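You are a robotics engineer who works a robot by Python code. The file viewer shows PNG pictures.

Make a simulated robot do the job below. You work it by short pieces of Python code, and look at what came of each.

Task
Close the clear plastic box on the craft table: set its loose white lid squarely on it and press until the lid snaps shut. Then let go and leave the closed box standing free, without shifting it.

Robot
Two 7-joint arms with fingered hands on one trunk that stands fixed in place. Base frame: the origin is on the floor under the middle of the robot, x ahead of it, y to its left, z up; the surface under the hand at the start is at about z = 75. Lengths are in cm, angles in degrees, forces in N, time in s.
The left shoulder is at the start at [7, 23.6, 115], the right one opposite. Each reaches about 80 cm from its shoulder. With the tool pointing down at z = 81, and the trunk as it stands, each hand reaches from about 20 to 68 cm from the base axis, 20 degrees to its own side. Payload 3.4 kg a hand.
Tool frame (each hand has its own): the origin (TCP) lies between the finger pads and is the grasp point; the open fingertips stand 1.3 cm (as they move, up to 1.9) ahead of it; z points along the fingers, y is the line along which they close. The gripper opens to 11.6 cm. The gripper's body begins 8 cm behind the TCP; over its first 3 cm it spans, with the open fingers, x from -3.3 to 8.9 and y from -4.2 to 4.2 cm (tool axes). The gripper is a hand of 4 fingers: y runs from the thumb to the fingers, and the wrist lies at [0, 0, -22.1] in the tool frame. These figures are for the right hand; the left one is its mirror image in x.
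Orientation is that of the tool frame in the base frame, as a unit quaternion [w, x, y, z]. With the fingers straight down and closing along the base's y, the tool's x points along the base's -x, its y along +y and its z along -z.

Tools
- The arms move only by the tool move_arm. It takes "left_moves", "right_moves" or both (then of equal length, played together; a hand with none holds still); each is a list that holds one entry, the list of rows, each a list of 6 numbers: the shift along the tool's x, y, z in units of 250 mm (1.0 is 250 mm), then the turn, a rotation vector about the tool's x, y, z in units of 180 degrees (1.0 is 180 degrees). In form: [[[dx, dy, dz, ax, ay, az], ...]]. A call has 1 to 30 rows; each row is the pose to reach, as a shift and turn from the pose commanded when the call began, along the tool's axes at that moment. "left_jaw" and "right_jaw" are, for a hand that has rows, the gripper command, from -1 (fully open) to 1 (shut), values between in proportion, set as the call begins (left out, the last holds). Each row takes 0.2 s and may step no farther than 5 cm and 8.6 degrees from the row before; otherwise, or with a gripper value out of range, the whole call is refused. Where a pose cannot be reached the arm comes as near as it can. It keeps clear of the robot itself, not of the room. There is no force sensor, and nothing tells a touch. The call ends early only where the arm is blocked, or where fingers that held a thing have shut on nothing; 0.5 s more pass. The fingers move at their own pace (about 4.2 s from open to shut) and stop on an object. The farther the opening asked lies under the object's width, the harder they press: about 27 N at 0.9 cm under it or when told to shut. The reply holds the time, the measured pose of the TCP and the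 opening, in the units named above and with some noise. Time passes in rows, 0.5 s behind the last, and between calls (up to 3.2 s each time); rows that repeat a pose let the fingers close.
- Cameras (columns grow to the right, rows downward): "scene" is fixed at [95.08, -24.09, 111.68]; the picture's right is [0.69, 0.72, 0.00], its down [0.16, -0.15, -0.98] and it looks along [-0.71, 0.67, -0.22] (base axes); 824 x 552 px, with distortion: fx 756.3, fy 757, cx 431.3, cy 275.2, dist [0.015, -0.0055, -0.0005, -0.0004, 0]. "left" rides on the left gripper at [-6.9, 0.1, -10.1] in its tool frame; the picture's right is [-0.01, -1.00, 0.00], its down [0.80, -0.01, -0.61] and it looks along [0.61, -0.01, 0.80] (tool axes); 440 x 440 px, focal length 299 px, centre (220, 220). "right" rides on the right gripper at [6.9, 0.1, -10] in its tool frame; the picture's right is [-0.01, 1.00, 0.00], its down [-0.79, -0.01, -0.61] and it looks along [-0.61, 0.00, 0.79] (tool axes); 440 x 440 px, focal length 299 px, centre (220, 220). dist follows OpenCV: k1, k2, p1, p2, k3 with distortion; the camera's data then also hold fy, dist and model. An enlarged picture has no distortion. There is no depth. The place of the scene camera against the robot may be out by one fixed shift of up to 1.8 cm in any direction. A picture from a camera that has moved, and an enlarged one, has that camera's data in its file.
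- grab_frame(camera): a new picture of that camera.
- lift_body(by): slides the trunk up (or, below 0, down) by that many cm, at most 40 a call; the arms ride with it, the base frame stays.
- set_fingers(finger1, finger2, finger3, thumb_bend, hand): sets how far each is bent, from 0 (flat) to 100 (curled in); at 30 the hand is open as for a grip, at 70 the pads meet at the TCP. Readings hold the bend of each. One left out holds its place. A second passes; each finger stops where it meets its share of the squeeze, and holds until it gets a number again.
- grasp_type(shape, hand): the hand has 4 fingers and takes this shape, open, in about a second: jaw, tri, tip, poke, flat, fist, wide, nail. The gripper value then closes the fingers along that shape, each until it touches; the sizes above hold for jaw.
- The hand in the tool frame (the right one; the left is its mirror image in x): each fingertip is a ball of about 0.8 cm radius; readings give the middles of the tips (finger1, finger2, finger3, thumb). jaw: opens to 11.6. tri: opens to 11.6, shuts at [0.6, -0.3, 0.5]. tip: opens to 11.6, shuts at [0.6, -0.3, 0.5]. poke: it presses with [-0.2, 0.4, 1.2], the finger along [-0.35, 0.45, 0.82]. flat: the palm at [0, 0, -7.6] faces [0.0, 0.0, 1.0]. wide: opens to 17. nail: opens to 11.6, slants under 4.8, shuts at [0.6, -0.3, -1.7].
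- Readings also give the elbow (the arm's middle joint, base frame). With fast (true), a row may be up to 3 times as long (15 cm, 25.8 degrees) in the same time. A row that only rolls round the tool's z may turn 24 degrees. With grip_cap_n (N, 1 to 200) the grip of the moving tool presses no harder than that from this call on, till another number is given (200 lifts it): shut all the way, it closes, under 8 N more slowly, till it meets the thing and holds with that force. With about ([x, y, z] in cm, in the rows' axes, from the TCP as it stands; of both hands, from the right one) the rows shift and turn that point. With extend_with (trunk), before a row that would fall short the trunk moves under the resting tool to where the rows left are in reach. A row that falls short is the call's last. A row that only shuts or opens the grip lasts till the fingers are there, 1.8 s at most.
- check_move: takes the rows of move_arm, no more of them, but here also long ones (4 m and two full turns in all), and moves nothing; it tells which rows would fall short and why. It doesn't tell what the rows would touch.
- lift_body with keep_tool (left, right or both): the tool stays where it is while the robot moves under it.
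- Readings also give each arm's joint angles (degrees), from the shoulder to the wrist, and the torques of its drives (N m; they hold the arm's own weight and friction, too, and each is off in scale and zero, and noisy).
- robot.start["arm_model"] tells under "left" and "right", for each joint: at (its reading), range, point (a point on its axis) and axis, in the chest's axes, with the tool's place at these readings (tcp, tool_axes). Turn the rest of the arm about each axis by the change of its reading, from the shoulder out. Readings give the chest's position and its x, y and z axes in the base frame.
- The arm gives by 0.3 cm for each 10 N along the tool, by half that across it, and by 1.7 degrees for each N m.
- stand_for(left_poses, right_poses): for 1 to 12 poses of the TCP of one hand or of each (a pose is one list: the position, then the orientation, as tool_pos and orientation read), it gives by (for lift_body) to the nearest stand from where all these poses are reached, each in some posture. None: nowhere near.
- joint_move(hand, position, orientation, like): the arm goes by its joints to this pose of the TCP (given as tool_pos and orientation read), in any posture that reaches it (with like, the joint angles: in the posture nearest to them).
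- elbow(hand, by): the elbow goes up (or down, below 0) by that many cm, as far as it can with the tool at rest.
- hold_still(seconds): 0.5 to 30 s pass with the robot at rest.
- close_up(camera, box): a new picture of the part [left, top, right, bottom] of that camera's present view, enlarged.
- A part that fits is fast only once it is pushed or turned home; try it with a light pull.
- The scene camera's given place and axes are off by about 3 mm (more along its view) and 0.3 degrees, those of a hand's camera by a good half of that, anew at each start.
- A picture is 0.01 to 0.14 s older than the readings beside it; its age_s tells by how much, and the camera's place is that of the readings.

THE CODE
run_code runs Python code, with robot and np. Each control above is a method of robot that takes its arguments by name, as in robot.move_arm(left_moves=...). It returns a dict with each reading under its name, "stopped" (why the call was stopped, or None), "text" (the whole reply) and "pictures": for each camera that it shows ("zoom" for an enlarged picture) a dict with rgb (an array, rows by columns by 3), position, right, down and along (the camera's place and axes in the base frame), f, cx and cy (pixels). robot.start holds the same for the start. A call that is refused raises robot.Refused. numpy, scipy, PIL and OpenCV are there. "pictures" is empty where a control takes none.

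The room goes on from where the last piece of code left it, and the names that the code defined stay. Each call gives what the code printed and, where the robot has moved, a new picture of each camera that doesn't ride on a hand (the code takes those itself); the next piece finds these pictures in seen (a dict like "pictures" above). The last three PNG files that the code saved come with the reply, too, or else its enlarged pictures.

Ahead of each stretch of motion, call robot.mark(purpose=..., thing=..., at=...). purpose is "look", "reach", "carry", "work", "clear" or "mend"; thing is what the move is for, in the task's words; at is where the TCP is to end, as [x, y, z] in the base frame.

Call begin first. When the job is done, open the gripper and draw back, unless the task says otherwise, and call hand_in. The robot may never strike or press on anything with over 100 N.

Request:
begin()

```text
The code runs in /workdir/runs/start0.
time_s: 0.0
left_tool_pos: [31.88, 47.14, 97.65]
left_orientation: [-0.001, 0.001, 1.0, 0.0]
left_gripper_width: 11.58
left_shape: jaw
left_bend: [30.0, 30.0, 30.0, 30.0]
left_fingertips: [[-1.91, 6.62, 0.45], [1.9, 6.54, 0.49], [1.94, -6.62, 0.55], [-1.86, -6.58, 0.6]]
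left_joint angles: [37.8, 118.2, -43.0, 118.9, -71.4, 78.3, -81.5]
left_joint torques: [4.66, 10.59, 3.75, -1.12, -0.1, -0.05, 0.04]
left_elbow: [1.68, 48.59, 125.43]
right_tool_pos: [45.0, 7.78, 108.45]
right_orientation: [-0.001, 0.0, 1.0, -0.001]
right_gripper_width: 11.59
right_shape: jaw
right_bend: [30.0, 30.0, 30.0, 30.0]
right_fingertips: [[1.92, 6.64, 0.49], [-1.89, 6.59, 0.56], [-1.86, -6.61, 0.47], [1.82, -6.59, 0.53]]
right_joint angles: [99.2, -4.3, -71.3, 66.7, 91.5, -110.1, -17.3]
right_joint torques: [10.81, 0.35, 5.4, -0.2, 0.1, 0.0, -0.02]
right_elbow: [33.62, -18.74, 120.64]
trunk travel left (down, up): [-65.7, 28.3]
chest position: [0.34, 0.2, 115.05]
chest axes: [[1.0, 0.0004, -0.0021], [-0.0004, 1.0, -0.0019], [0.0021, 0.002, 1.0]]
at 0 s; pictures: scene
```

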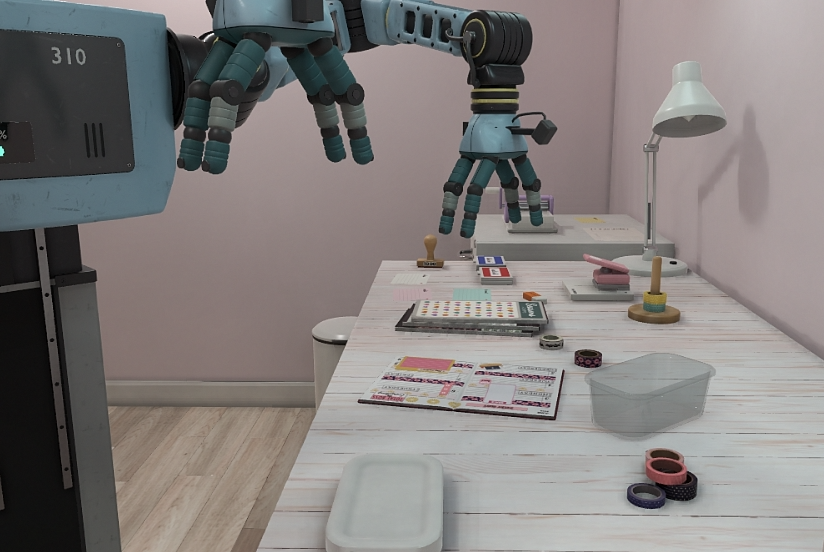

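```python
import json
from PIL import Image
s=robot.start
print(s.keys())
print(json.dumps(s['arm_model'],default=lambda o:o.tolist() if hasattr(o,'tolist') else str(o)))
pics={}
for c in ['scene','left','right']:
    r=robot.grab_frame(camera=c)
    p=r['pictures'][c]; pics[c]=p
    print(c,{k:v for k,v in p.items() if k!='rgb'})
    im=Image.fromarray(p['rgb'])
    if c!='scene': im=im.resize((880,880),Image.LANCZOS)
    im.save(c+'0.png')
```

```text
dict_keys(['stopped', 'text', 'time_s', 'left_tool_pos', 'left_orientation', 'left_gripper_width', 'left_shape', 'left_bend', 'left_fingertips', 'left_joint angles', 'left_joint torques', 'left_elbow', 'right_tool_pos', 'right_orientation', 'right_gripper_width', 'right_shape', 'right_bend', 'right_fingertips', 'right_joint angles', 'right_joint torques', 'right_elbow', 'trunk travel left (down, up)', 'chest position', 'chest axes', 'pictures', 'arm_model'])
{"left": {"at": [37.84, 118.21, -42.96, 118.94, -71.35, 78.26, -81.52], "range": [[-66.0, 170.0], [-23.0, 147.0], [-147.0, 147.0], [2.0, 144.0], [-164.0, 164.0], [-115.0, 115.0], [-172.0, 172.0]], "point": [[6.76, 16.69, 0.06], [6.76, 23.38, 0.07], [4.37, 30.61, 3.14], [1.52, 48.39, 10.24], [11.51, 49.65, 9.2], [31.51, 46.67, 5.05], [31.53, 46.69, -0.45]], "axis": [[0.0, -1.0, -0.0019], [0.7884, -0.0012, 0.6152], [0.2908, -0.8805, -0.3744], [-0.1405, 0.3478, -0.927], [-0.9689, 0.1441, 0.201], [0.1479, 0.989, 0.0037], [-0.003, -0.0033, 1.0]], "slides": [false, false, false, false, false, false, false], "tcp": [31.58, 46.74, -17.09], "tool_axes": [[-1.0, 0.0004, -0.003], [0.0004, 1.0, 0.0033], [0.003, 0.0033, -1.0]]}, "right": {"at": [99.2, -4.31, -71.25, 66.67, 91.49, -110.06, -17.26], "range": [[-66.0, 170.0], [-23.0, 147.0], [-147.0, 147.0], [2.0, 144.0], [-164.0, 164.0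], [-115.0, 115.0], [-172.0, 172.0]], "point": [[6.76, -17.14, -0.01], [6.76, -23.83, -0.02], [14.83, -23.22, 1.3], [33.32, -19.08, 5.28], [38.75, -11.25, 8.72], [44.47, 7.24, 15.87], [44.49, 7.26, 10.37]], "axis": [[0.0, -1.0, -0.0019], [0.1619, 0.0019, -0.9868], [0.984, 0.0748, 0.1616], [-0.1295, -0.3223, 0.9377], [0.2774, 0.8961, 0.3463], [0.955, -0.2965, 0.0022], [0.0032, 0.0028, -1.0]], "slides": [false, false, false, false, false, false, false], "tcp": [44.54, 7.3, -6.28], "tool_axes": [[-1.0, -0.0002, -0.0032], [-0.0003, 1.0, 0.0028], [0.0032, 0.0028, -1.0]]}}
scene {'position': array([ 95.08, -24.09, 111.68]), 'right': array([0.6895, 0.7243, 0.    ]), 'down': array([ 0.1606, -0.1529, -0.9751]), 'along': array([-0.7063,  0.6723, -0.2217]), 'f': 756.3, 'cx': 431.3, 'cy': 275.2, 'fy': 757.0, 'dist': array([ 0.015 , -0.0055, -0.0005, -0.0004,  0.    ]), 'model': 'radial', 'age_s': 0.034}
left {'position': array([ 39.01,  47.39, 107.68]), 'right': array([ 1.02e-02, -1.00e+00,  6.00e-04]), 'down': array([-0.7942, -0.0077,  0.6078]), 'along': array([-0.6077, -0.0067, -0.7942]), 'f': 298.8, 'cx': 220.0, 'cy': 220.0, 'age_s': 0.041}
right {'position': array([ 38.09,   7.96, 118.52]), 'right': array([ 0.0081,  1.    , -0.0026]), 'down': array([ 0.7957, -0.0049,  0.6058]), 'along': array([ 0.6058, -0.007 , -0.7957]), 'f': 298.8, 'cx': 220.0, 'cy': 220.0, 'age_s': 0.028}
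at 0 s; pictures: scene0.png, left0.png, right0.png
```

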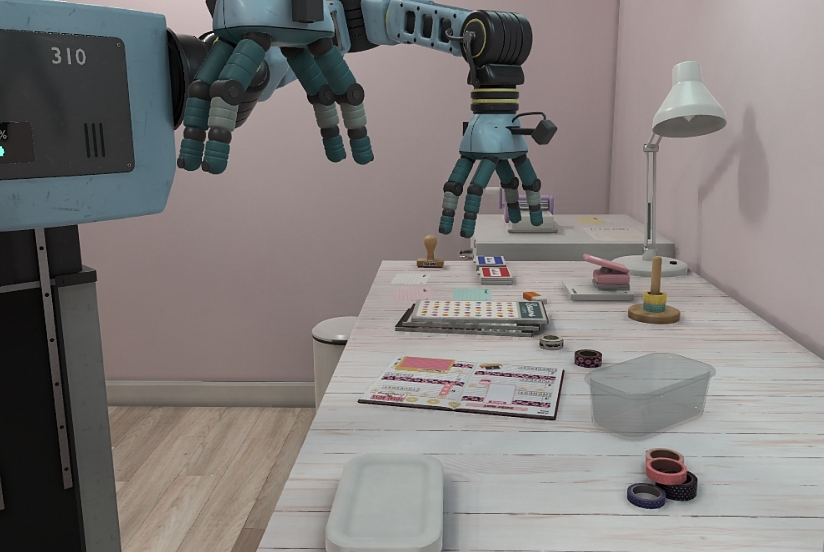

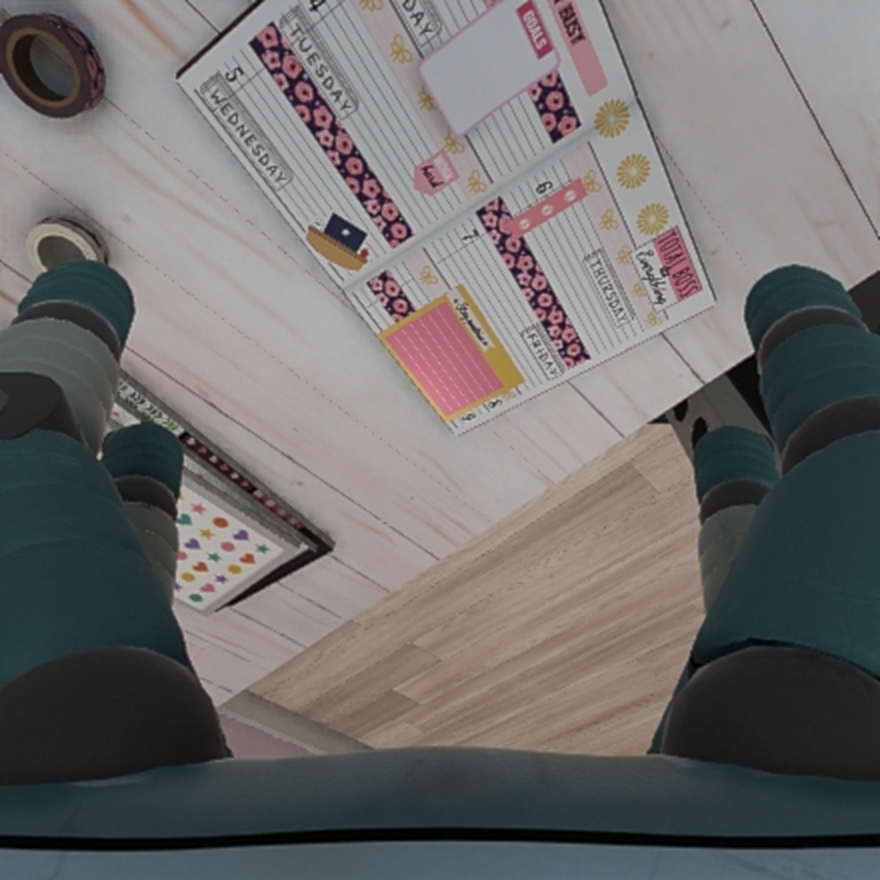

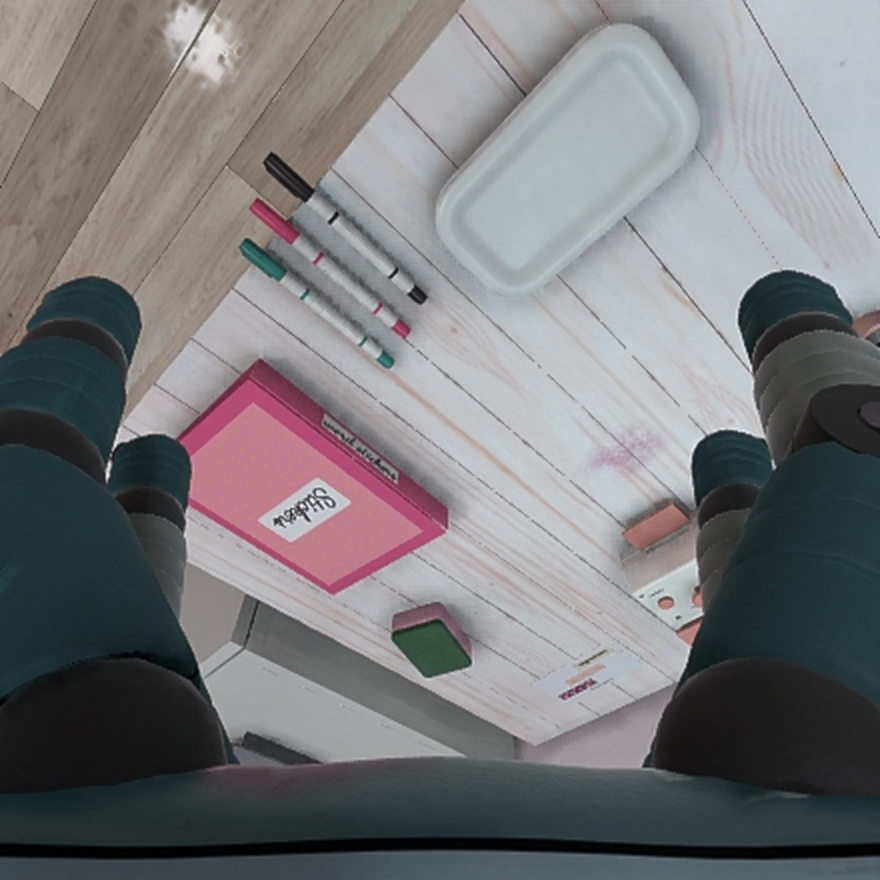

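```python
Z={}
def zoom(cam,box,name):
    r=robot.close_up(camera=cam,box=box)
    p=r['pictures']['zoom']; Z[name]=p
    Image.fromarray(p['rgb']).save(name+'.png')
    print(name,p['rgb'].shape,{k:v for k,v in p.items() if k!='rgb'})
    return p
zoom('scene',[570,330,730,450],'zbox')
zoom('scene',[305,432,465,552],'zlid')
zoom('right',[205,0,365,160],'zlidr')
```

```text
zbox (549, 824, 3) {'position': array([ 95.08, -24.09, 111.68]), 'right': array([0.6895, 0.7243, 0.    ]), 'down': array([ 0.1606, -0.1529, -0.9751]), 'along': array([-0.7063,  0.6723, -0.2217]), 'f': 3466.9, 'cx': -589.3, 'cy': -250.7, 'age_s': 0.034}
zlid (549, 824, 3) {'position': array([ 95.08, -24.09, 111.68]), 'right': array([0.6895, 0.7243, 0.    ]), 'down': array([ 0.1606, -0.1529, -0.9751]), 'along': array([-0.7063,  0.6723, -0.2217]), 'f': 3471.7, 'cx': 624.1, 'cy': -718.6, 'age_s': 0.034}
zlidr (440, 440, 3) {'position': array([ 38.09,   7.96, 118.52]), 'right': array([ 0.0081,  1.    , -0.0026]), 'down': array([ 0.7957, -0.0049,  0.6058]), 'along': array([ 0.6058, -0.007 , -0.7957]), 'f': 821.7, 'cx': 41.2, 'cy': 605.0, 'age_s': 0.028}
at 0 s; pictures: zbox.png, zlid.png, zlidr.png
```

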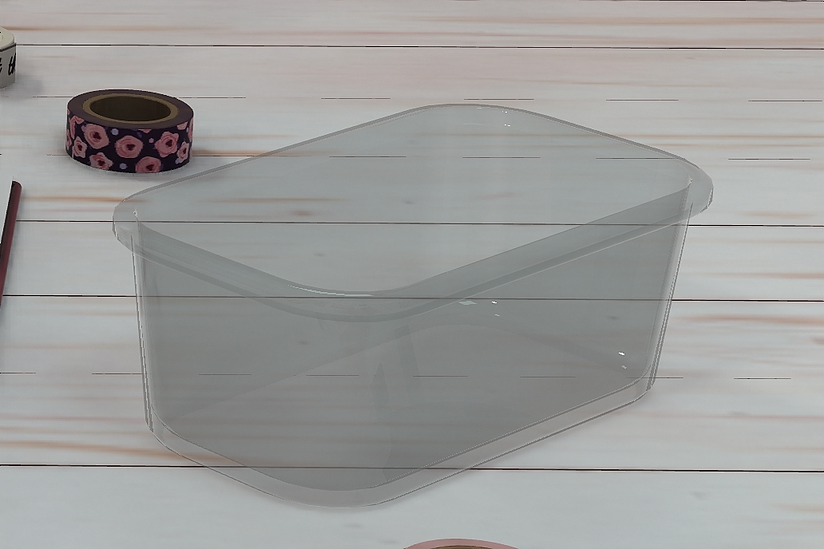

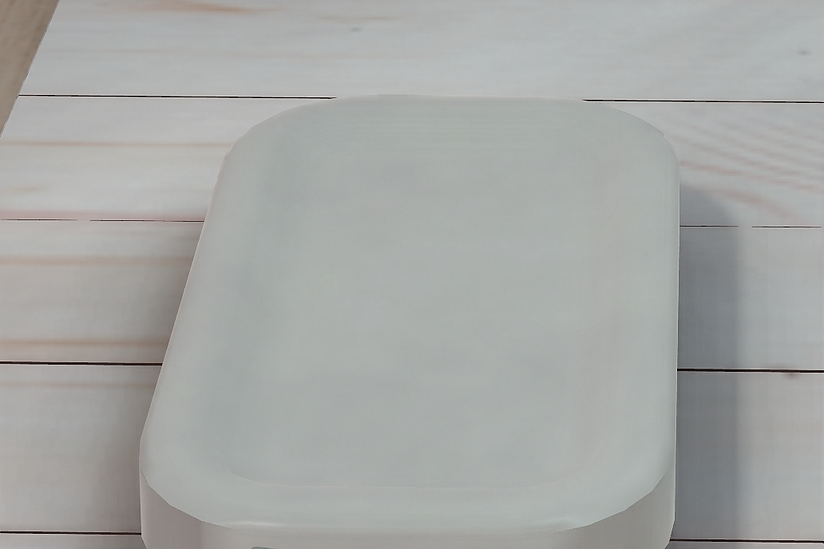

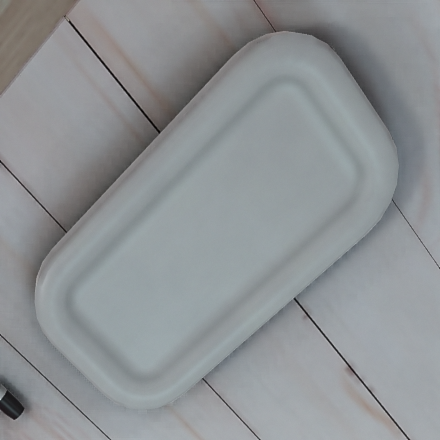

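```python
import cv2
from scipy.spatial.transform import Rotation as Rot
from scipy.optimize import least_squares
def ray(p,u,v):
    if 'dist' in p and p.get('dist') is not None:
        K=np.array([[p['f'],0,p['cx']],[0,p.get('fy',p['f']),p['cy']],[0,0,1]])
        x,y=cv2.undistortPoints(np.array([[[u,v]]],float),K,np.array(p['dist'],float))[0,0]
    else:
        x=(u-p['cx'])/p['f'];y=(v-p['cy'])/p['f']
    d=np.array(p['along'])+x*np.array(p['right'])+y*np.array(p['down'])
    return d/np.linalg.norm(d)
def onz(p,u,v,z,off=np.zeros(3)):
    d=ray(p,u,v);o=np.array(p['position'])+off
    return o+d*(z-o[2])/d[2]
def proj(p,P,off=np.zeros(3)):
    P=np.atleast_2d(P)-(np.array(p['position'])+off)
    x=P@p['right'];y=P@p['down'];z=P@p['along']
    x=x/z;y=y/z
    if p.get('dist') is not None:
        k1,k2,p1,p2,k3=p['dist'];r2=x*x+y*y
        f=1+k1*r2+k2*r2*r2
        x,y=x*f+2*p1*x*y+p2*(r2+2*x*x),y*f+p1*(r2+2*y*y)+2*p2*x*y
    return np.c_[x*p['f']+p['cx'],y*p.get('fy',p['f'])+p['cy']]
np.set_printoptions(precision=2,suppress=True,linewidth=150)
for uv in [(150,430),(330,507),(650,390)]: print('box base',onz(Z['zbox'],*uv,75))
for uv in [(280,32),(398,170),(140,408),(36,295)]: print('lid',onz(Z['zlidr'],*uv,76.5))
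for uv in [(400,95),(400,533),(140,460),(677,460)]: print('lid scene',onz(Z['zlid'],*uv,76.5))
zoom('scene',[160,40,400,200],'zfr')
zoom('scene',[410,140,590,260],'zfl')
zoom('scene',[345,300,615,480],'zplan')
```

```text
box base [48.23 46.64 75.  ]
box base [53.88 46.01 75.  ]
box base [55.82 58.32 75.  ]
lid [39.93 17.86 76.5 ]
lid [45.16 24.12 76.5 ]
lid [56.66 13.07 76.5 ]
lid [50.63  7.49 76.5 ]
lid scene [39.35 21.99 76.5 ]
lid scene [52.56 10.92 76.5 ]
lid scene [47.48  8.97 76.5 ]
lid scene [54.26 16.1  76.5 ]
zfr (549, 824, 3) {'position': array([ 95.08, -24.09, 111.68]), 'right': array([0.69, 0.72, 0.  ]), 'down': array([ 0.16, -0.15, -0.98]), 'along': array([-0.71,  0.67, -0.22]), 'f': 2602.9, 'cx': 931.3, 'cy': 807.0, 'age_s': 0.034}
zfl (549, 824, 3) {'position': array([ 95.08, -24.09, 111.68]), 'right': array([0.69, 0.72, 0.  ]), 'down': array([ 0.16, -0.15, -0.98]), 'along': array([-0.71,  0.67, -0.22]), 'f': 3463.6, 'cx': 97.5, 'cy': 618.4, 'age_s': 0.034}
zplan (549, 824, 3) {'position': array([ 95.08, -24.09, 111.68]), 'right': array([0.69, 0.72, 0.  ]), 'down': array([ 0.16, -0.15, -0.98]), 'along': array([-0.71,  0.67, -0.22]), 'f': 2309.1, 'cx': 263.4, 'cy': -75.5, 'age_s': 0.034}
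at 0 s; pictures: zfr.png, zfl.png, zplan.png
```

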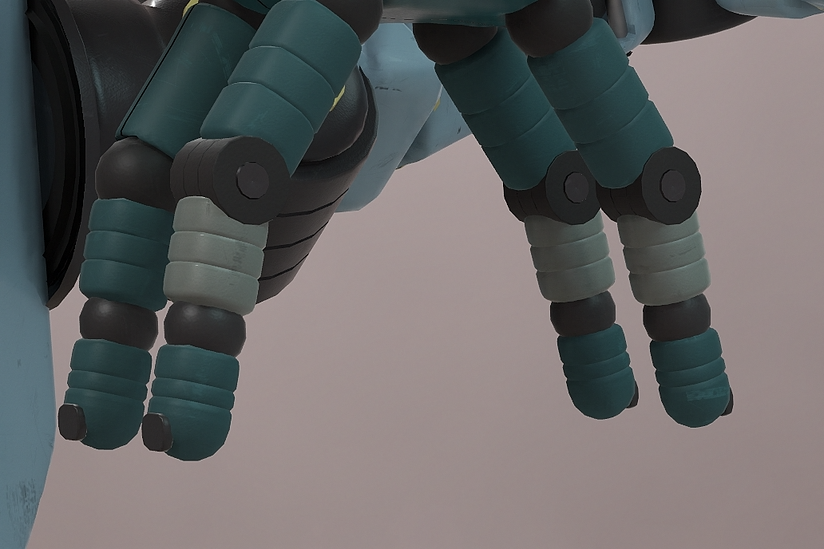

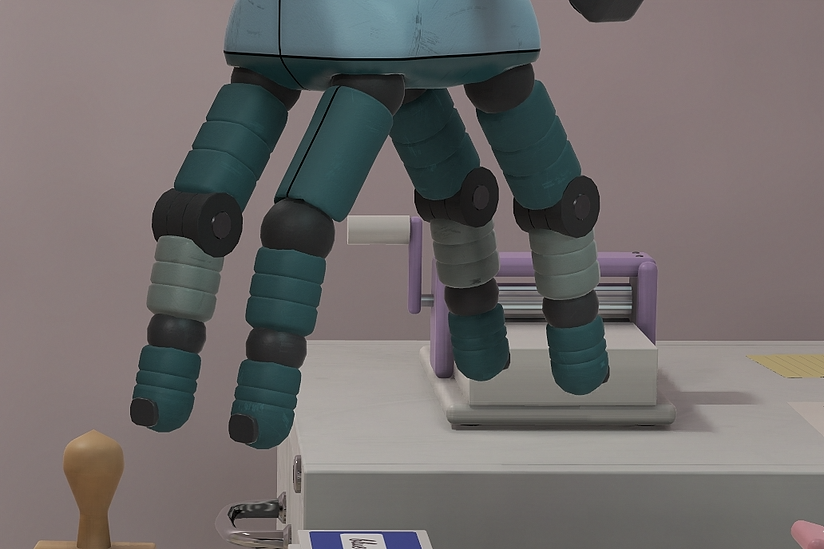

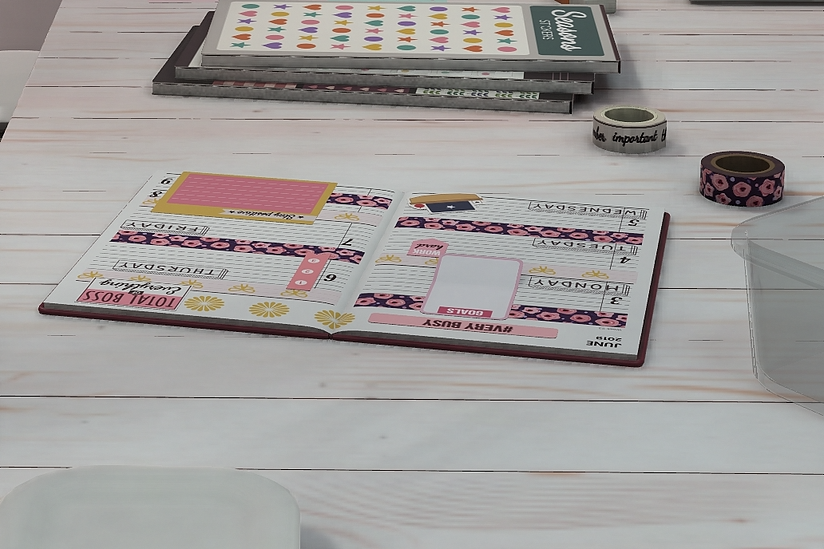

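```python
def R_of(q): return Rot.from_quat([q[1],q[2],q[3],q[0]])
def tips(st,h):
    return np.array(st[h+'_tool_pos'])+R_of(st[h+'_orientation']).apply(np.array(st[h+'_fingertips']))
tr=tips(s,'right');tl=tips(s,'left')
print(tr);print(proj(Z['zfr'],tr));print(tl);print(proj(Z['zfl'],tl))
for n,t in [('zfr',tr),('zfl',tl)]:
    print(0.8*Z[n]['f']/((t-Z[n]['position'])@Z[n]['along']))
zoom('left',[80,0,380,300],'zleft')
zoom('left',[220,0,380,160],'zleft2')
zoom('left',[80,0,240,160],'zleft3')
for n in ['zleft','zleft2','zleft3']:
    Image.fromarray(Z[n]['rgb']).resize((880,880),Image.LANCZOS).save(n+'.png')
```

```text
[[ 43.08  14.42 107.95]
 [ 46.89  14.37 107.87]
 [ 46.86   1.17 107.99]
 [ 43.18   1.19 107.94]]
[[604.62 372.01]
 [701.08 382.41]
 [180.76 405.07]
 [ 96.38 398.5 ]]
[[33.8  53.76 97.2 ]
 [29.99 53.68 97.16]
 [29.93 40.52 97.1 ]
 [33.73 40.56 97.05]]
[[592.82 351.32]
 [488.43 338.86]
 [167.6  389.33]
 [271.35 408.04]]
[32.82 34.28 40.15 38.22]
[28.04 27.31 29.89 30.77]
zleft (440, 440, 3) {'position': array([ 39.01,  47.39, 107.68]), 'right': array([ 0.01, -1.  ,  0.  ]), 'down': array([-0.79, -0.01,  0.61]), 'along': array([-0.61, -0.01, -0.79]), 'f': 438.3, 'cx': 205.3, 'cy': 322.7, 'age_s': 0.041}
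zleft2 (440, 440, 3) {'position': array([ 39.01,  47.39, 107.68]), 'right': array([ 0.01, -1.  ,  0.  ]), 'down': array([-0.79, -0.01,  0.61]), 'along': array([-0.61, -0.01, -0.79]), 'f': 821.7, 'cx': 0.0, 'cy': 605.0, 'age_s': 0.041}
zleft3 (440, 440, 3) {'position': array([ 39.01,  47.39, 107.68]), 'right': array([ 0.01, -1.  ,  0.  ]), 'down': array([-0.79, -0.01,  0.61]), 'along': array([-0.61, -0.01, -0.79]), 'f': 821.7, 'cx': 385.0, 'cy': 605.0, 'age_s': 0.041}
at 0 s; pictures: zleft.png, zleft2.png, zleft3.png
```

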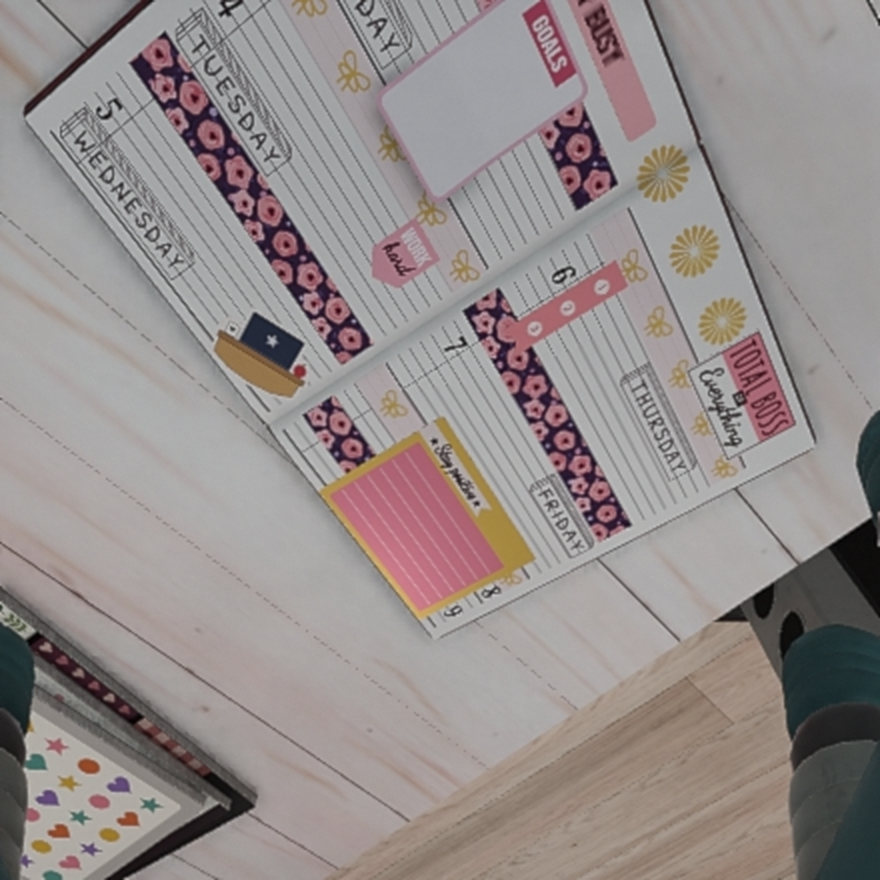

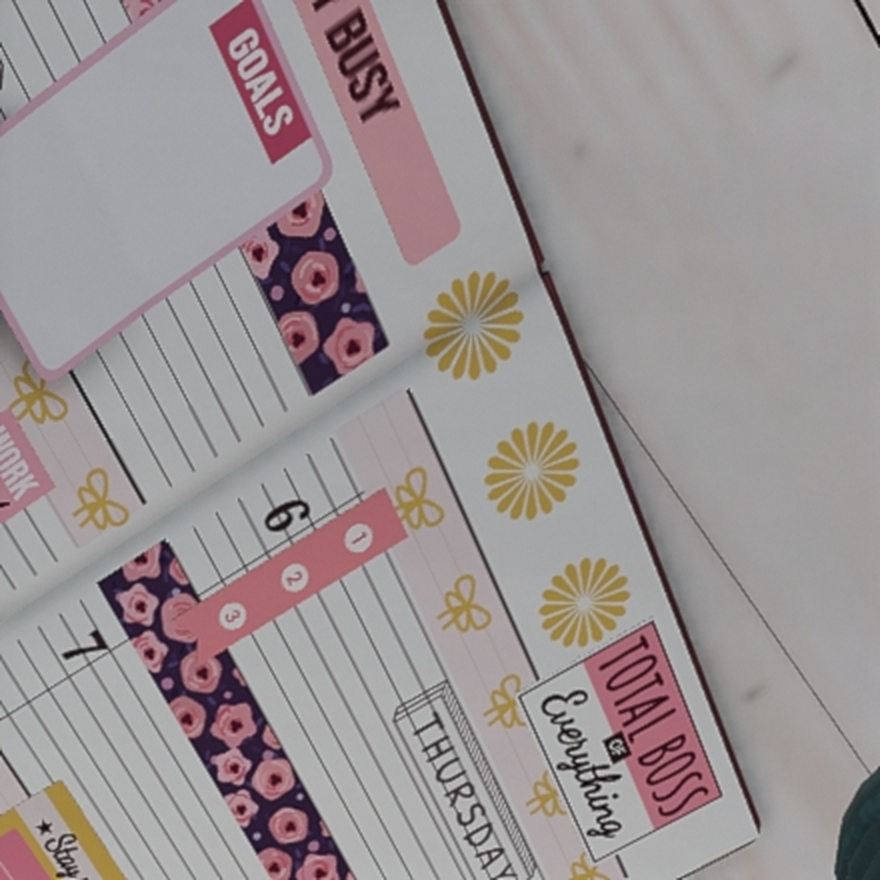

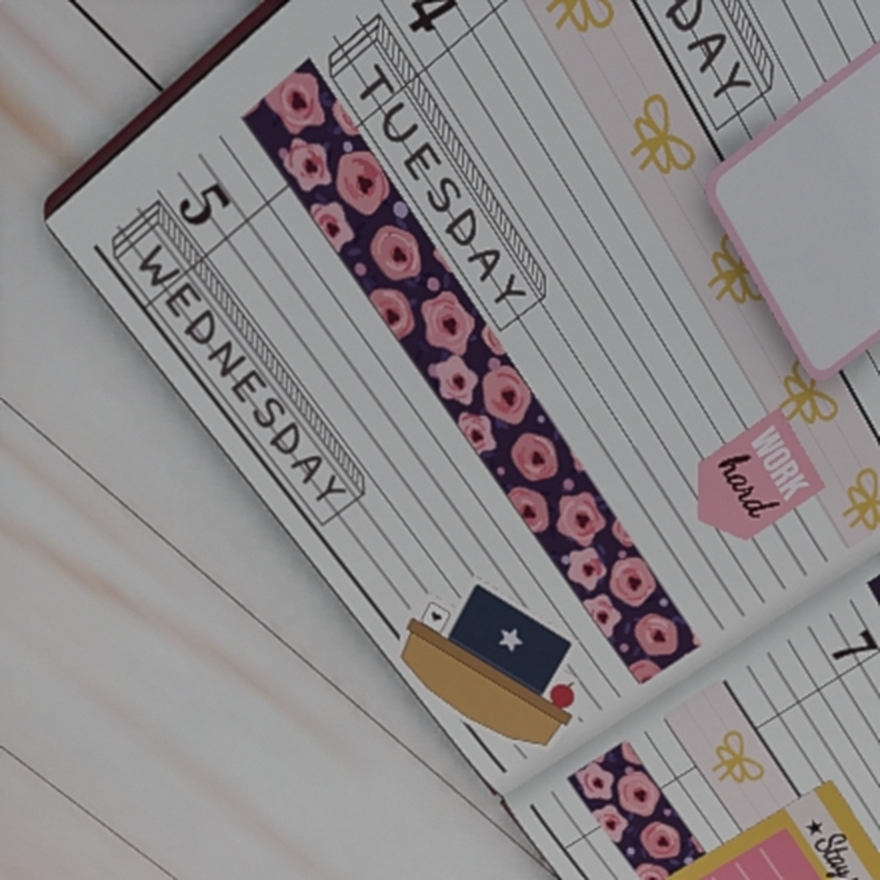

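```python
zoom('scene',[350,340,488,432],'zp1')
zoom('scene',[440,340,578,432],'zp2')
def topview(p,z,x0,x1,y0,y1,res=0.05,off=np.zeros(3)):
    ys=np.arange(y1,y0,-res);xs=np.arange(x1,x0,-res)
    Y,X=np.meshgrid(ys,xs)
    uv=proj(p,np.c_[X.ravel(),Y.ravel(),np.full(X.size,z)],off).astype(np.float32)
    return cv2.remap(p['rgb'],uv[:,0].reshape(X.shape),uv[:,1].reshape(X.shape),cv2.INTER_CUBIC)
r=robot.close_up(camera='scene',box=[240,380,540,552]);Z['zt']=r['pictures']['zoom']
r=robot.close_up(camera='right',box=[170,0,440,270]);Z['ztr']=r['pictures']['zoom']
a=topview(Z['zt'],75,33,63,0,35);b=topview(Z['ztr'],75,33,63,0,35)
Image.fromarray(np.hstack([a,b])).save('top.png')
```

```text
zp1 (549, 824, 3) {'position': array([ 95.08, -24.09, 111.68]), 'right': array([0.69, 0.72, 0.  ]), 'down': array([ 0.16, -0.15, -0.98]), 'along': array([-0.71,  0.67, -0.22]), 'f': 4516.5, 'cx': 485.4, 'cy': -386.4, 'age_s': 0.034}
zp2 (549, 824, 3) {'position': array([ 95.08, -24.09, 111.68]), 'right': array([0.69, 0.72, 0.  ]), 'down': array([ 0.16, -0.15, -0.98]), 'along': array([-0.71,  0.67, -0.22]), 'f': 4519.2, 'cx': -52.3, 'cy': -386.8, 'age_s': 0.034}
at 0 s; pictures: zp1.png, zp2.png, top.png
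```

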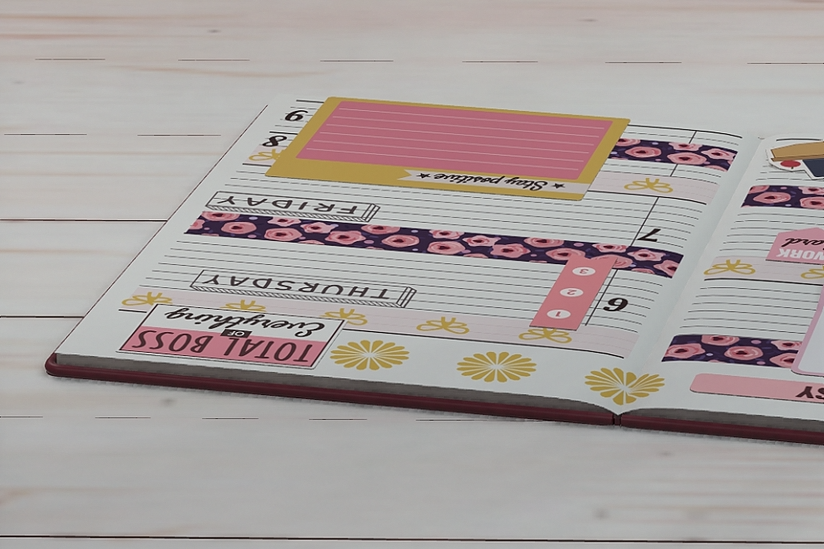

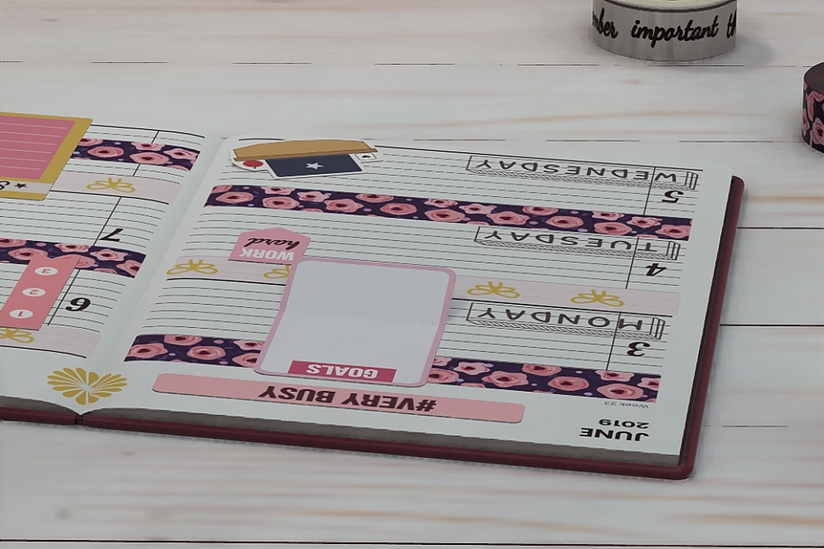

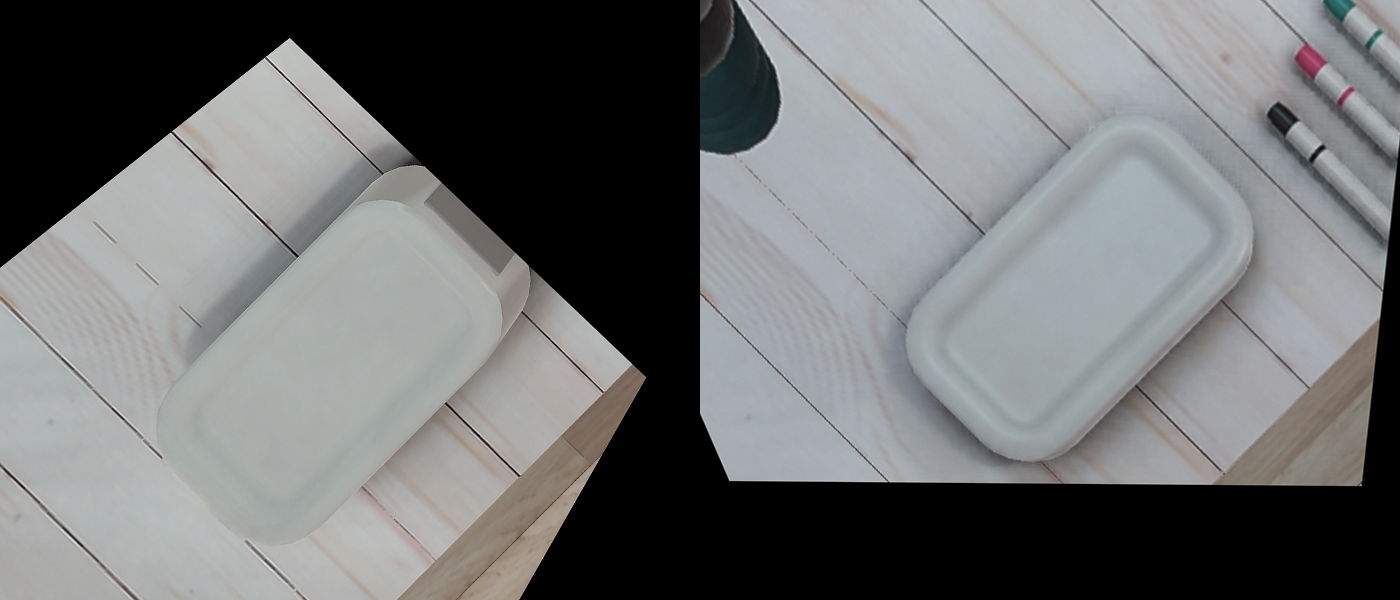

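```python
zoom('scene',[315,460,453,552],'zlid2')
Image.fromarray(Z['zt']['rgb']).save('zt.png')
zoom('scene',[580,345,722,443],'zbox2')
Image.fromarray(Z['zbox2']['rgb']).resize((1648,1098),Image.LANCZOS).save('zbox2.png')
```

```text
zlid2 (549, 824, 3) {'position': array([ 95.08, -24.09, 111.68]), 'right': array([0.69, 0.72, 0.  ]), 'down': array([ 0.16, -0.15, -0.98]), 'along': array([-0.71,  0.67, -0.22]), 'f': 4519.2, 'cx': 694.1, 'cy': -1101.9, 'age_s': 0.034}
zbox2 (549, 824, 3) {'position': array([ 95.08, -24.09, 111.68]), 'right': array([0.69, 0.72, 0.  ]), 'down': array([ 0.16, -0.15, -0.98]), 'along': array([-0.71,  0.67, -0.22]), 'f': 4245.1, 'cx': -819.6, 'cy': -391.1, 'age_s': 0.034}
at 0 s; pictures: zlid2.png, zt.png, zbox2.png
```

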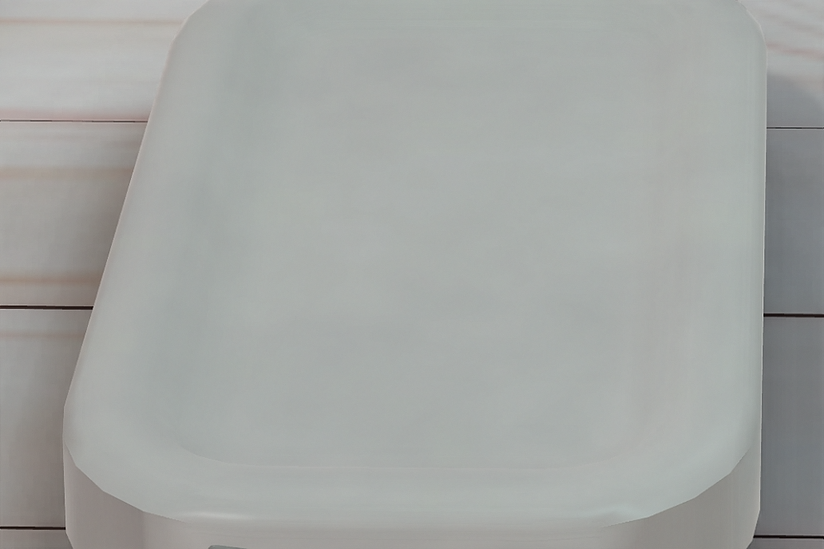

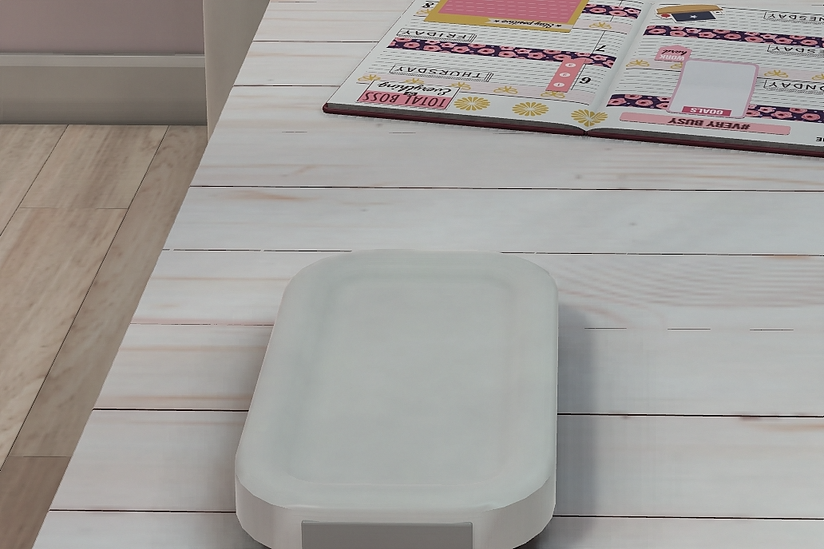

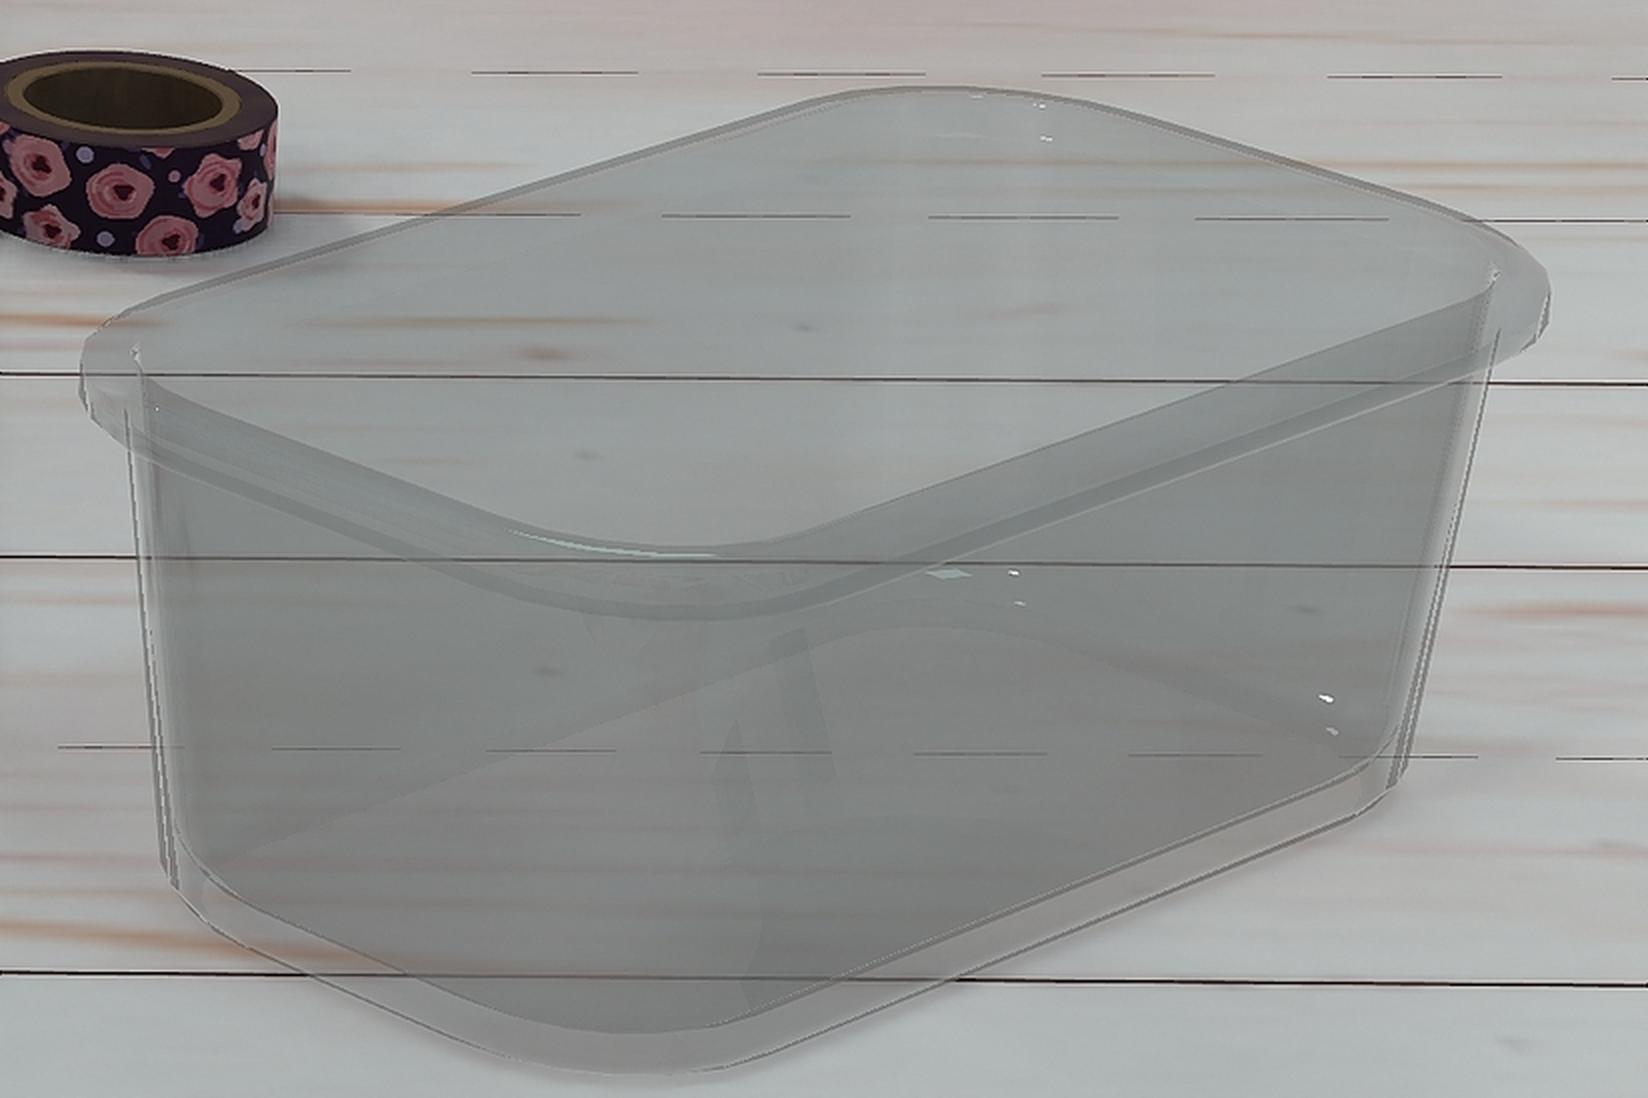

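```python
def corr(p,t,w):
    # correction in the camera's own axes
    M=np.array([p['right'],p['down'],p['along']]).T
    U,_,Vt=np.linalg.svd(M);M=U@Vt
    q=dict(p);q['position']=np.array(p['position'])+M@t
    M2=M@Rot.from_rotvec(np.radians(w)).as_matrix()
    q['right'],q['down'],q['along']=M2.T
    return q
h=lambda u,v:(u/2,v/2)
M=[(('zleft2',h(584,602)),('zp1',(370,355)),0),(('zleft2',h(532,470)),('zp1',(497,366)),0),(('zleft2',h(473,325)),('zp1',(624,386)),0),
(('zleft2',h(359,538)),('zp1',(558,314)),0),(('zleft2',h(232,616)),('zp1',(584,271)),0),(('zleft3',h(511,640)),('zp2',(315,166)),0),
(('zleft3',h(562,695)),('zp2',(253,163.5)),0),(('zleft3',h(46,221)),('zp2',(733,175)),0),(('zleft2',h(757,838)),('zp1',(56,352)),0),
(('zleft2',h(580,151)),('zp1',(601,514)),1),(('zleft2',h(755,694)),('zp1',(168,403)),1),
(('zleft',h(326,497)),('zp1',(615,121)),0),(('zleft',h(421,612)),('zp1',(340,101)),0),(('zleft',h(503,567)),('zp1',(298,158)),0),(('zleft',h(420,444)),('zp1',(579,180)),0)]
def tv(u,v): return [63-v*.05,35-u*.05,75]
for a,b in [((520,473),(525,473)),((603,391),(609,389))]:
    M.append((('ztr',tuple(proj(Z['ztr'],tv(*b))[0])),('zt',tuple(proj(Z['zt'],tv(*a))[0])),1))
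obsr=np.array([(601,386),(693,394),(191,421),(105,412)]);obsl=np.array([(578,367),(481,354),(163,402),(263,418)])
def cam(n,x):
    if n.startswith('zleft'): return corr(Z[n],x[6:9],x[9:12])
    if n in('ztr','zlidr'): return corr(Z[n],x[12:15],x[15:18])
    return corr(Z[n],x[0:3],x[3:6])
def res(x):
    r=list(x[0:3]/1.0)+list(x[3:6]/.25)+list(x[6:9]/.17)+list(x[9:12]/.17)+list(x[12:15]/.17)+list(x[15:18]/.17)
    P=x[19:].reshape(-1,3)
    for (a,b,t),p in zip(M,P):
        for n,uv in (a,b): r+=list((proj(cam(n,x),p)[0]-uv)/1.2)
        if t: r.append((p[2]-x[18])/.02)
    r+=list((proj(cam('zfr',x),tr)-obsr).mean(0)/4)+list((proj(cam('zfl',x),tl)-obsl).mean(0)/4)
    return np.array(r)
x0=np.r_[np.zeros(18),75,np.array([onz(Z[a[0]],*a[1],75.5) for a,b,t in M]).ravel()]
sol=least_squares(res,x0);X=sol.x
sd=np.sqrt(np.diag(np.linalg.inv(sol.jac.T@sol.jac)))
print(X[:19]);print(sd[:19]);print(X[19:].reshape(-1,3));print(sol.fun)
```

```text
[ 1.49 -1.3  -2.64 -0.76 -0.71 -2.23  0.14 -0.38  0.56  0.29 -0.7   0.26  0.49  0.19  0.15 -0.19  0.33  0.2  73.61]
[0.23 0.22 0.4  0.15 0.15 0.15 0.15 0.12 0.11 0.15 0.15 0.14 0.13 0.15 0.16 0.15 0.15 0.16 0.18]
[[29.3  36.32 74.76]
 [31.71 37.84 74.92]
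 [34.08 39.33 74.88]
 [30.5  40.8  74.97]
 [29.03 43.02 74.97]
 [28.61 52.41 75.23]
 [27.46 51.49 75.15]
 [35.65 59.48 75.52]
 [24.36 31.54 74.42]
 [36.2  37.01 73.49]
 [27.14 32.41 73.74]
 [22.01 50.82 74.8 ]
 [16.02 46.9  74.45]
 [18.53 43.39 74.46]
 [24.56 47.12 74.87]
 [39.83  9.6  73.61]
 [44.15  5.36 73.62]]
[ 1.49 -1.3  -2.64 -3.03 -2.82 -8.9   0.82 -2.24  3.3   1.71 -4.11  1.52  2.91  1.14  0.91 -1.14  1.97  1.18 -1.02 -1.53 -0.93 -0.49 -1.34 -1.85
 -1.26 -0.55 -2.04 -2.62 -1.99 -0.68 -0.72 -0.97 -0.68 -0.28 -0.15 -0.2  -0.14 -0.06  0.66  0.75  0.65  0.14  1.48  1.78  1.44  0.39 -1.27 -1.
 -1.42  0.14 -1.27 -2.2  -1.06 -0.78 10.99  6.41  7.18 -5.59 -6.21 -7.4  -1.15 -2.81  6.84  6.18  1.17  1.6   0.57  0.24  0.91  1.49  0.41  0.27
  0.49  0.81  0.22  0.15 -0.21 -0.28 -0.1  -0.04  0.34  0.41 -0.27 -0.22 -0.1   1.28  0.2  -0.47  0.26  0.12  1.28  1.42  0.08  0.7 ]
at 0 s; pictures: none, as the robot has not moved
```

```python
M0=list(M);M=[m for i,m in enumerate(M0) if i not in(9,10)]
x0=np.r_[np.zeros(18),75,np.array([onz(Z[a[0]],*a[1],75.5) for a,b,t in M]).ravel()]
sol=least_squares(res,x0,loss='soft_l1');X=sol.x
sd=np.sqrt(np.diag(np.linalg.inv(sol.jac.T@sol.jac)))
print(X[:19]);print(sd[:19]);print(X[19:].reshape(-1,3));print(sol.fun)
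def tri(obs):
    A=np.zeros((3,3));b=np.zeros(3)
    for p,uv in obs:
        d=ray(p,*uv);N=np.eye(3)-np.outer(d,d);A+=N;b+=N@p['position']
    P=np.linalg.solve(A,b)
    return P,[np.round(proj(p,P)[0]-uv,1) for p,uv in obs]
for a,b,t in M0: print(tri([(Z[a[0]],a[1]),(Z[b[0]],b[1])]))
```

```text
[ 0.31  0.05 -1.4   0.17 -0.05 -0.1   0.18  0.09  0.29 -0.05  0.03  0.08  0.11  0.04  0.03 -0.04  0.06  0.04 74.76]
[0.28 0.29 0.59 0.19 0.17 0.21 0.26 0.16 0.21 0.17 0.16 0.17 0.17 0.17 0.17 0.17 0.17 0.17 0.33]
[[28.93 35.84 75.4 ]
 [31.3  37.33 75.43]
 [33.63 38.81 75.26]
 [30.08 40.33 75.45]
 [28.62 42.58 75.45]
 [28.12 52.08 75.48]
 [27.01 51.14 75.48]
 [35.01 59.34 75.26]
 [24.13 31.12 75.37]
 [21.77 50.44 75.4 ]
 [16.06 46.46 75.43]
 [18.46 42.97 75.4 ]
 [24.27 46.71 75.45]
 [39.45  8.93 74.76]
 [43.66  4.7  74.76]]
[ 0.31  0.05 -1.4   0.69 -0.18 -0.41  1.07  0.54  1.72 -0.29  0.2   0.48  0.62  0.25  0.17 -0.23  0.35  0.24  0.1   0.15  0.09  0.04  0.17  0.24
  0.16  0.06  0.13  0.17  0.13  0.04  0.15  0.21  0.14  0.05  0.11  0.16  0.11  0.04 -0.4  -0.5  -0.4  -0.07  0.26  0.32  0.25  0.06  0.17  0.14
  0.19 -0.02 -0.25 -0.47 -0.21 -0.14 -0.05 -0.08 -0.03 -0.01  0.02  0.04  0.01  0.01 -0.04 -0.07 -0.02 -0.01 -0.7  -1.42 -0.3  -0.11  0.21  0.13
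 -0.12 -0.02 -0.01  0.07 -0.01 -0.02  0.03  0.01  0.22  0.3  -0.77 -0.14]
(array([28.94, 35.8 , 75.29]), [array([3.1, 5.3]), array([9.9, 4.8])])
(array([31.31, 37.3 , 75.33]), [array([3.8, 6.5]), array([11.9,  4.8])])
(array([33.63, 38.77, 75.17]), [array([4.4, 7.7]), array([13.7,  4.3])])
(array([30.06, 40.32, 75.3 ]), [array([3.9, 6.4]), array([11.8,  4.4])])
(array([28.57, 42.58, 75.27]), [array([3.8, 6. ]), array([11.4,  4.2])])
(array([27.98, 52.17, 75.22]), [array([5.1, 6.4]), array([12.4,  2.4])])
(array([26.87, 51.24, 75.21]), [array([5. , 6.6]), array([12.9,  3.1])])
(array([34.91, 59.4 , 75.12]), [array([11.2, 11.1]), array([18.6, -2. ])])
(array([24.16, 31.09, 75.29]), [array([1.8, 3. ]), array([5.6, 3.9])])
(array([35.74, 36.65, 73.52]), [array([11. , 20.3]), array([36.9, 10.5])])
(array([27.05, 31.78, 74.81]), [array([2.2, 3.8]), array([7.2, 4.3])])
(array([21.55, 50.57, 75.08]), [array([1.7, 2.4]), array([8.9, 3.4])])
(array([15.84, 46.57, 75.12]), [array([0.9, 1.5]), array([5.5, 3.3])])
(array([18.31, 43.02, 75.15]), [array([1. , 1.6]), array([5.6, 3.4])])
(array([24.07, 46.75, 75.2 ]), [array([1.2, 1.8]), array([6.5, 2.5])])
(array([39.4 ,  8.84, 75.07]), [array([1.3, 0.9]), array([-3.4,  0.4])])
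(array([43.59,  4.65, 75.14]), [array([1.2, 0.8]), array([-3.6,  0.4])])
at 0 s; pictures: none, as the robot has not moved
```

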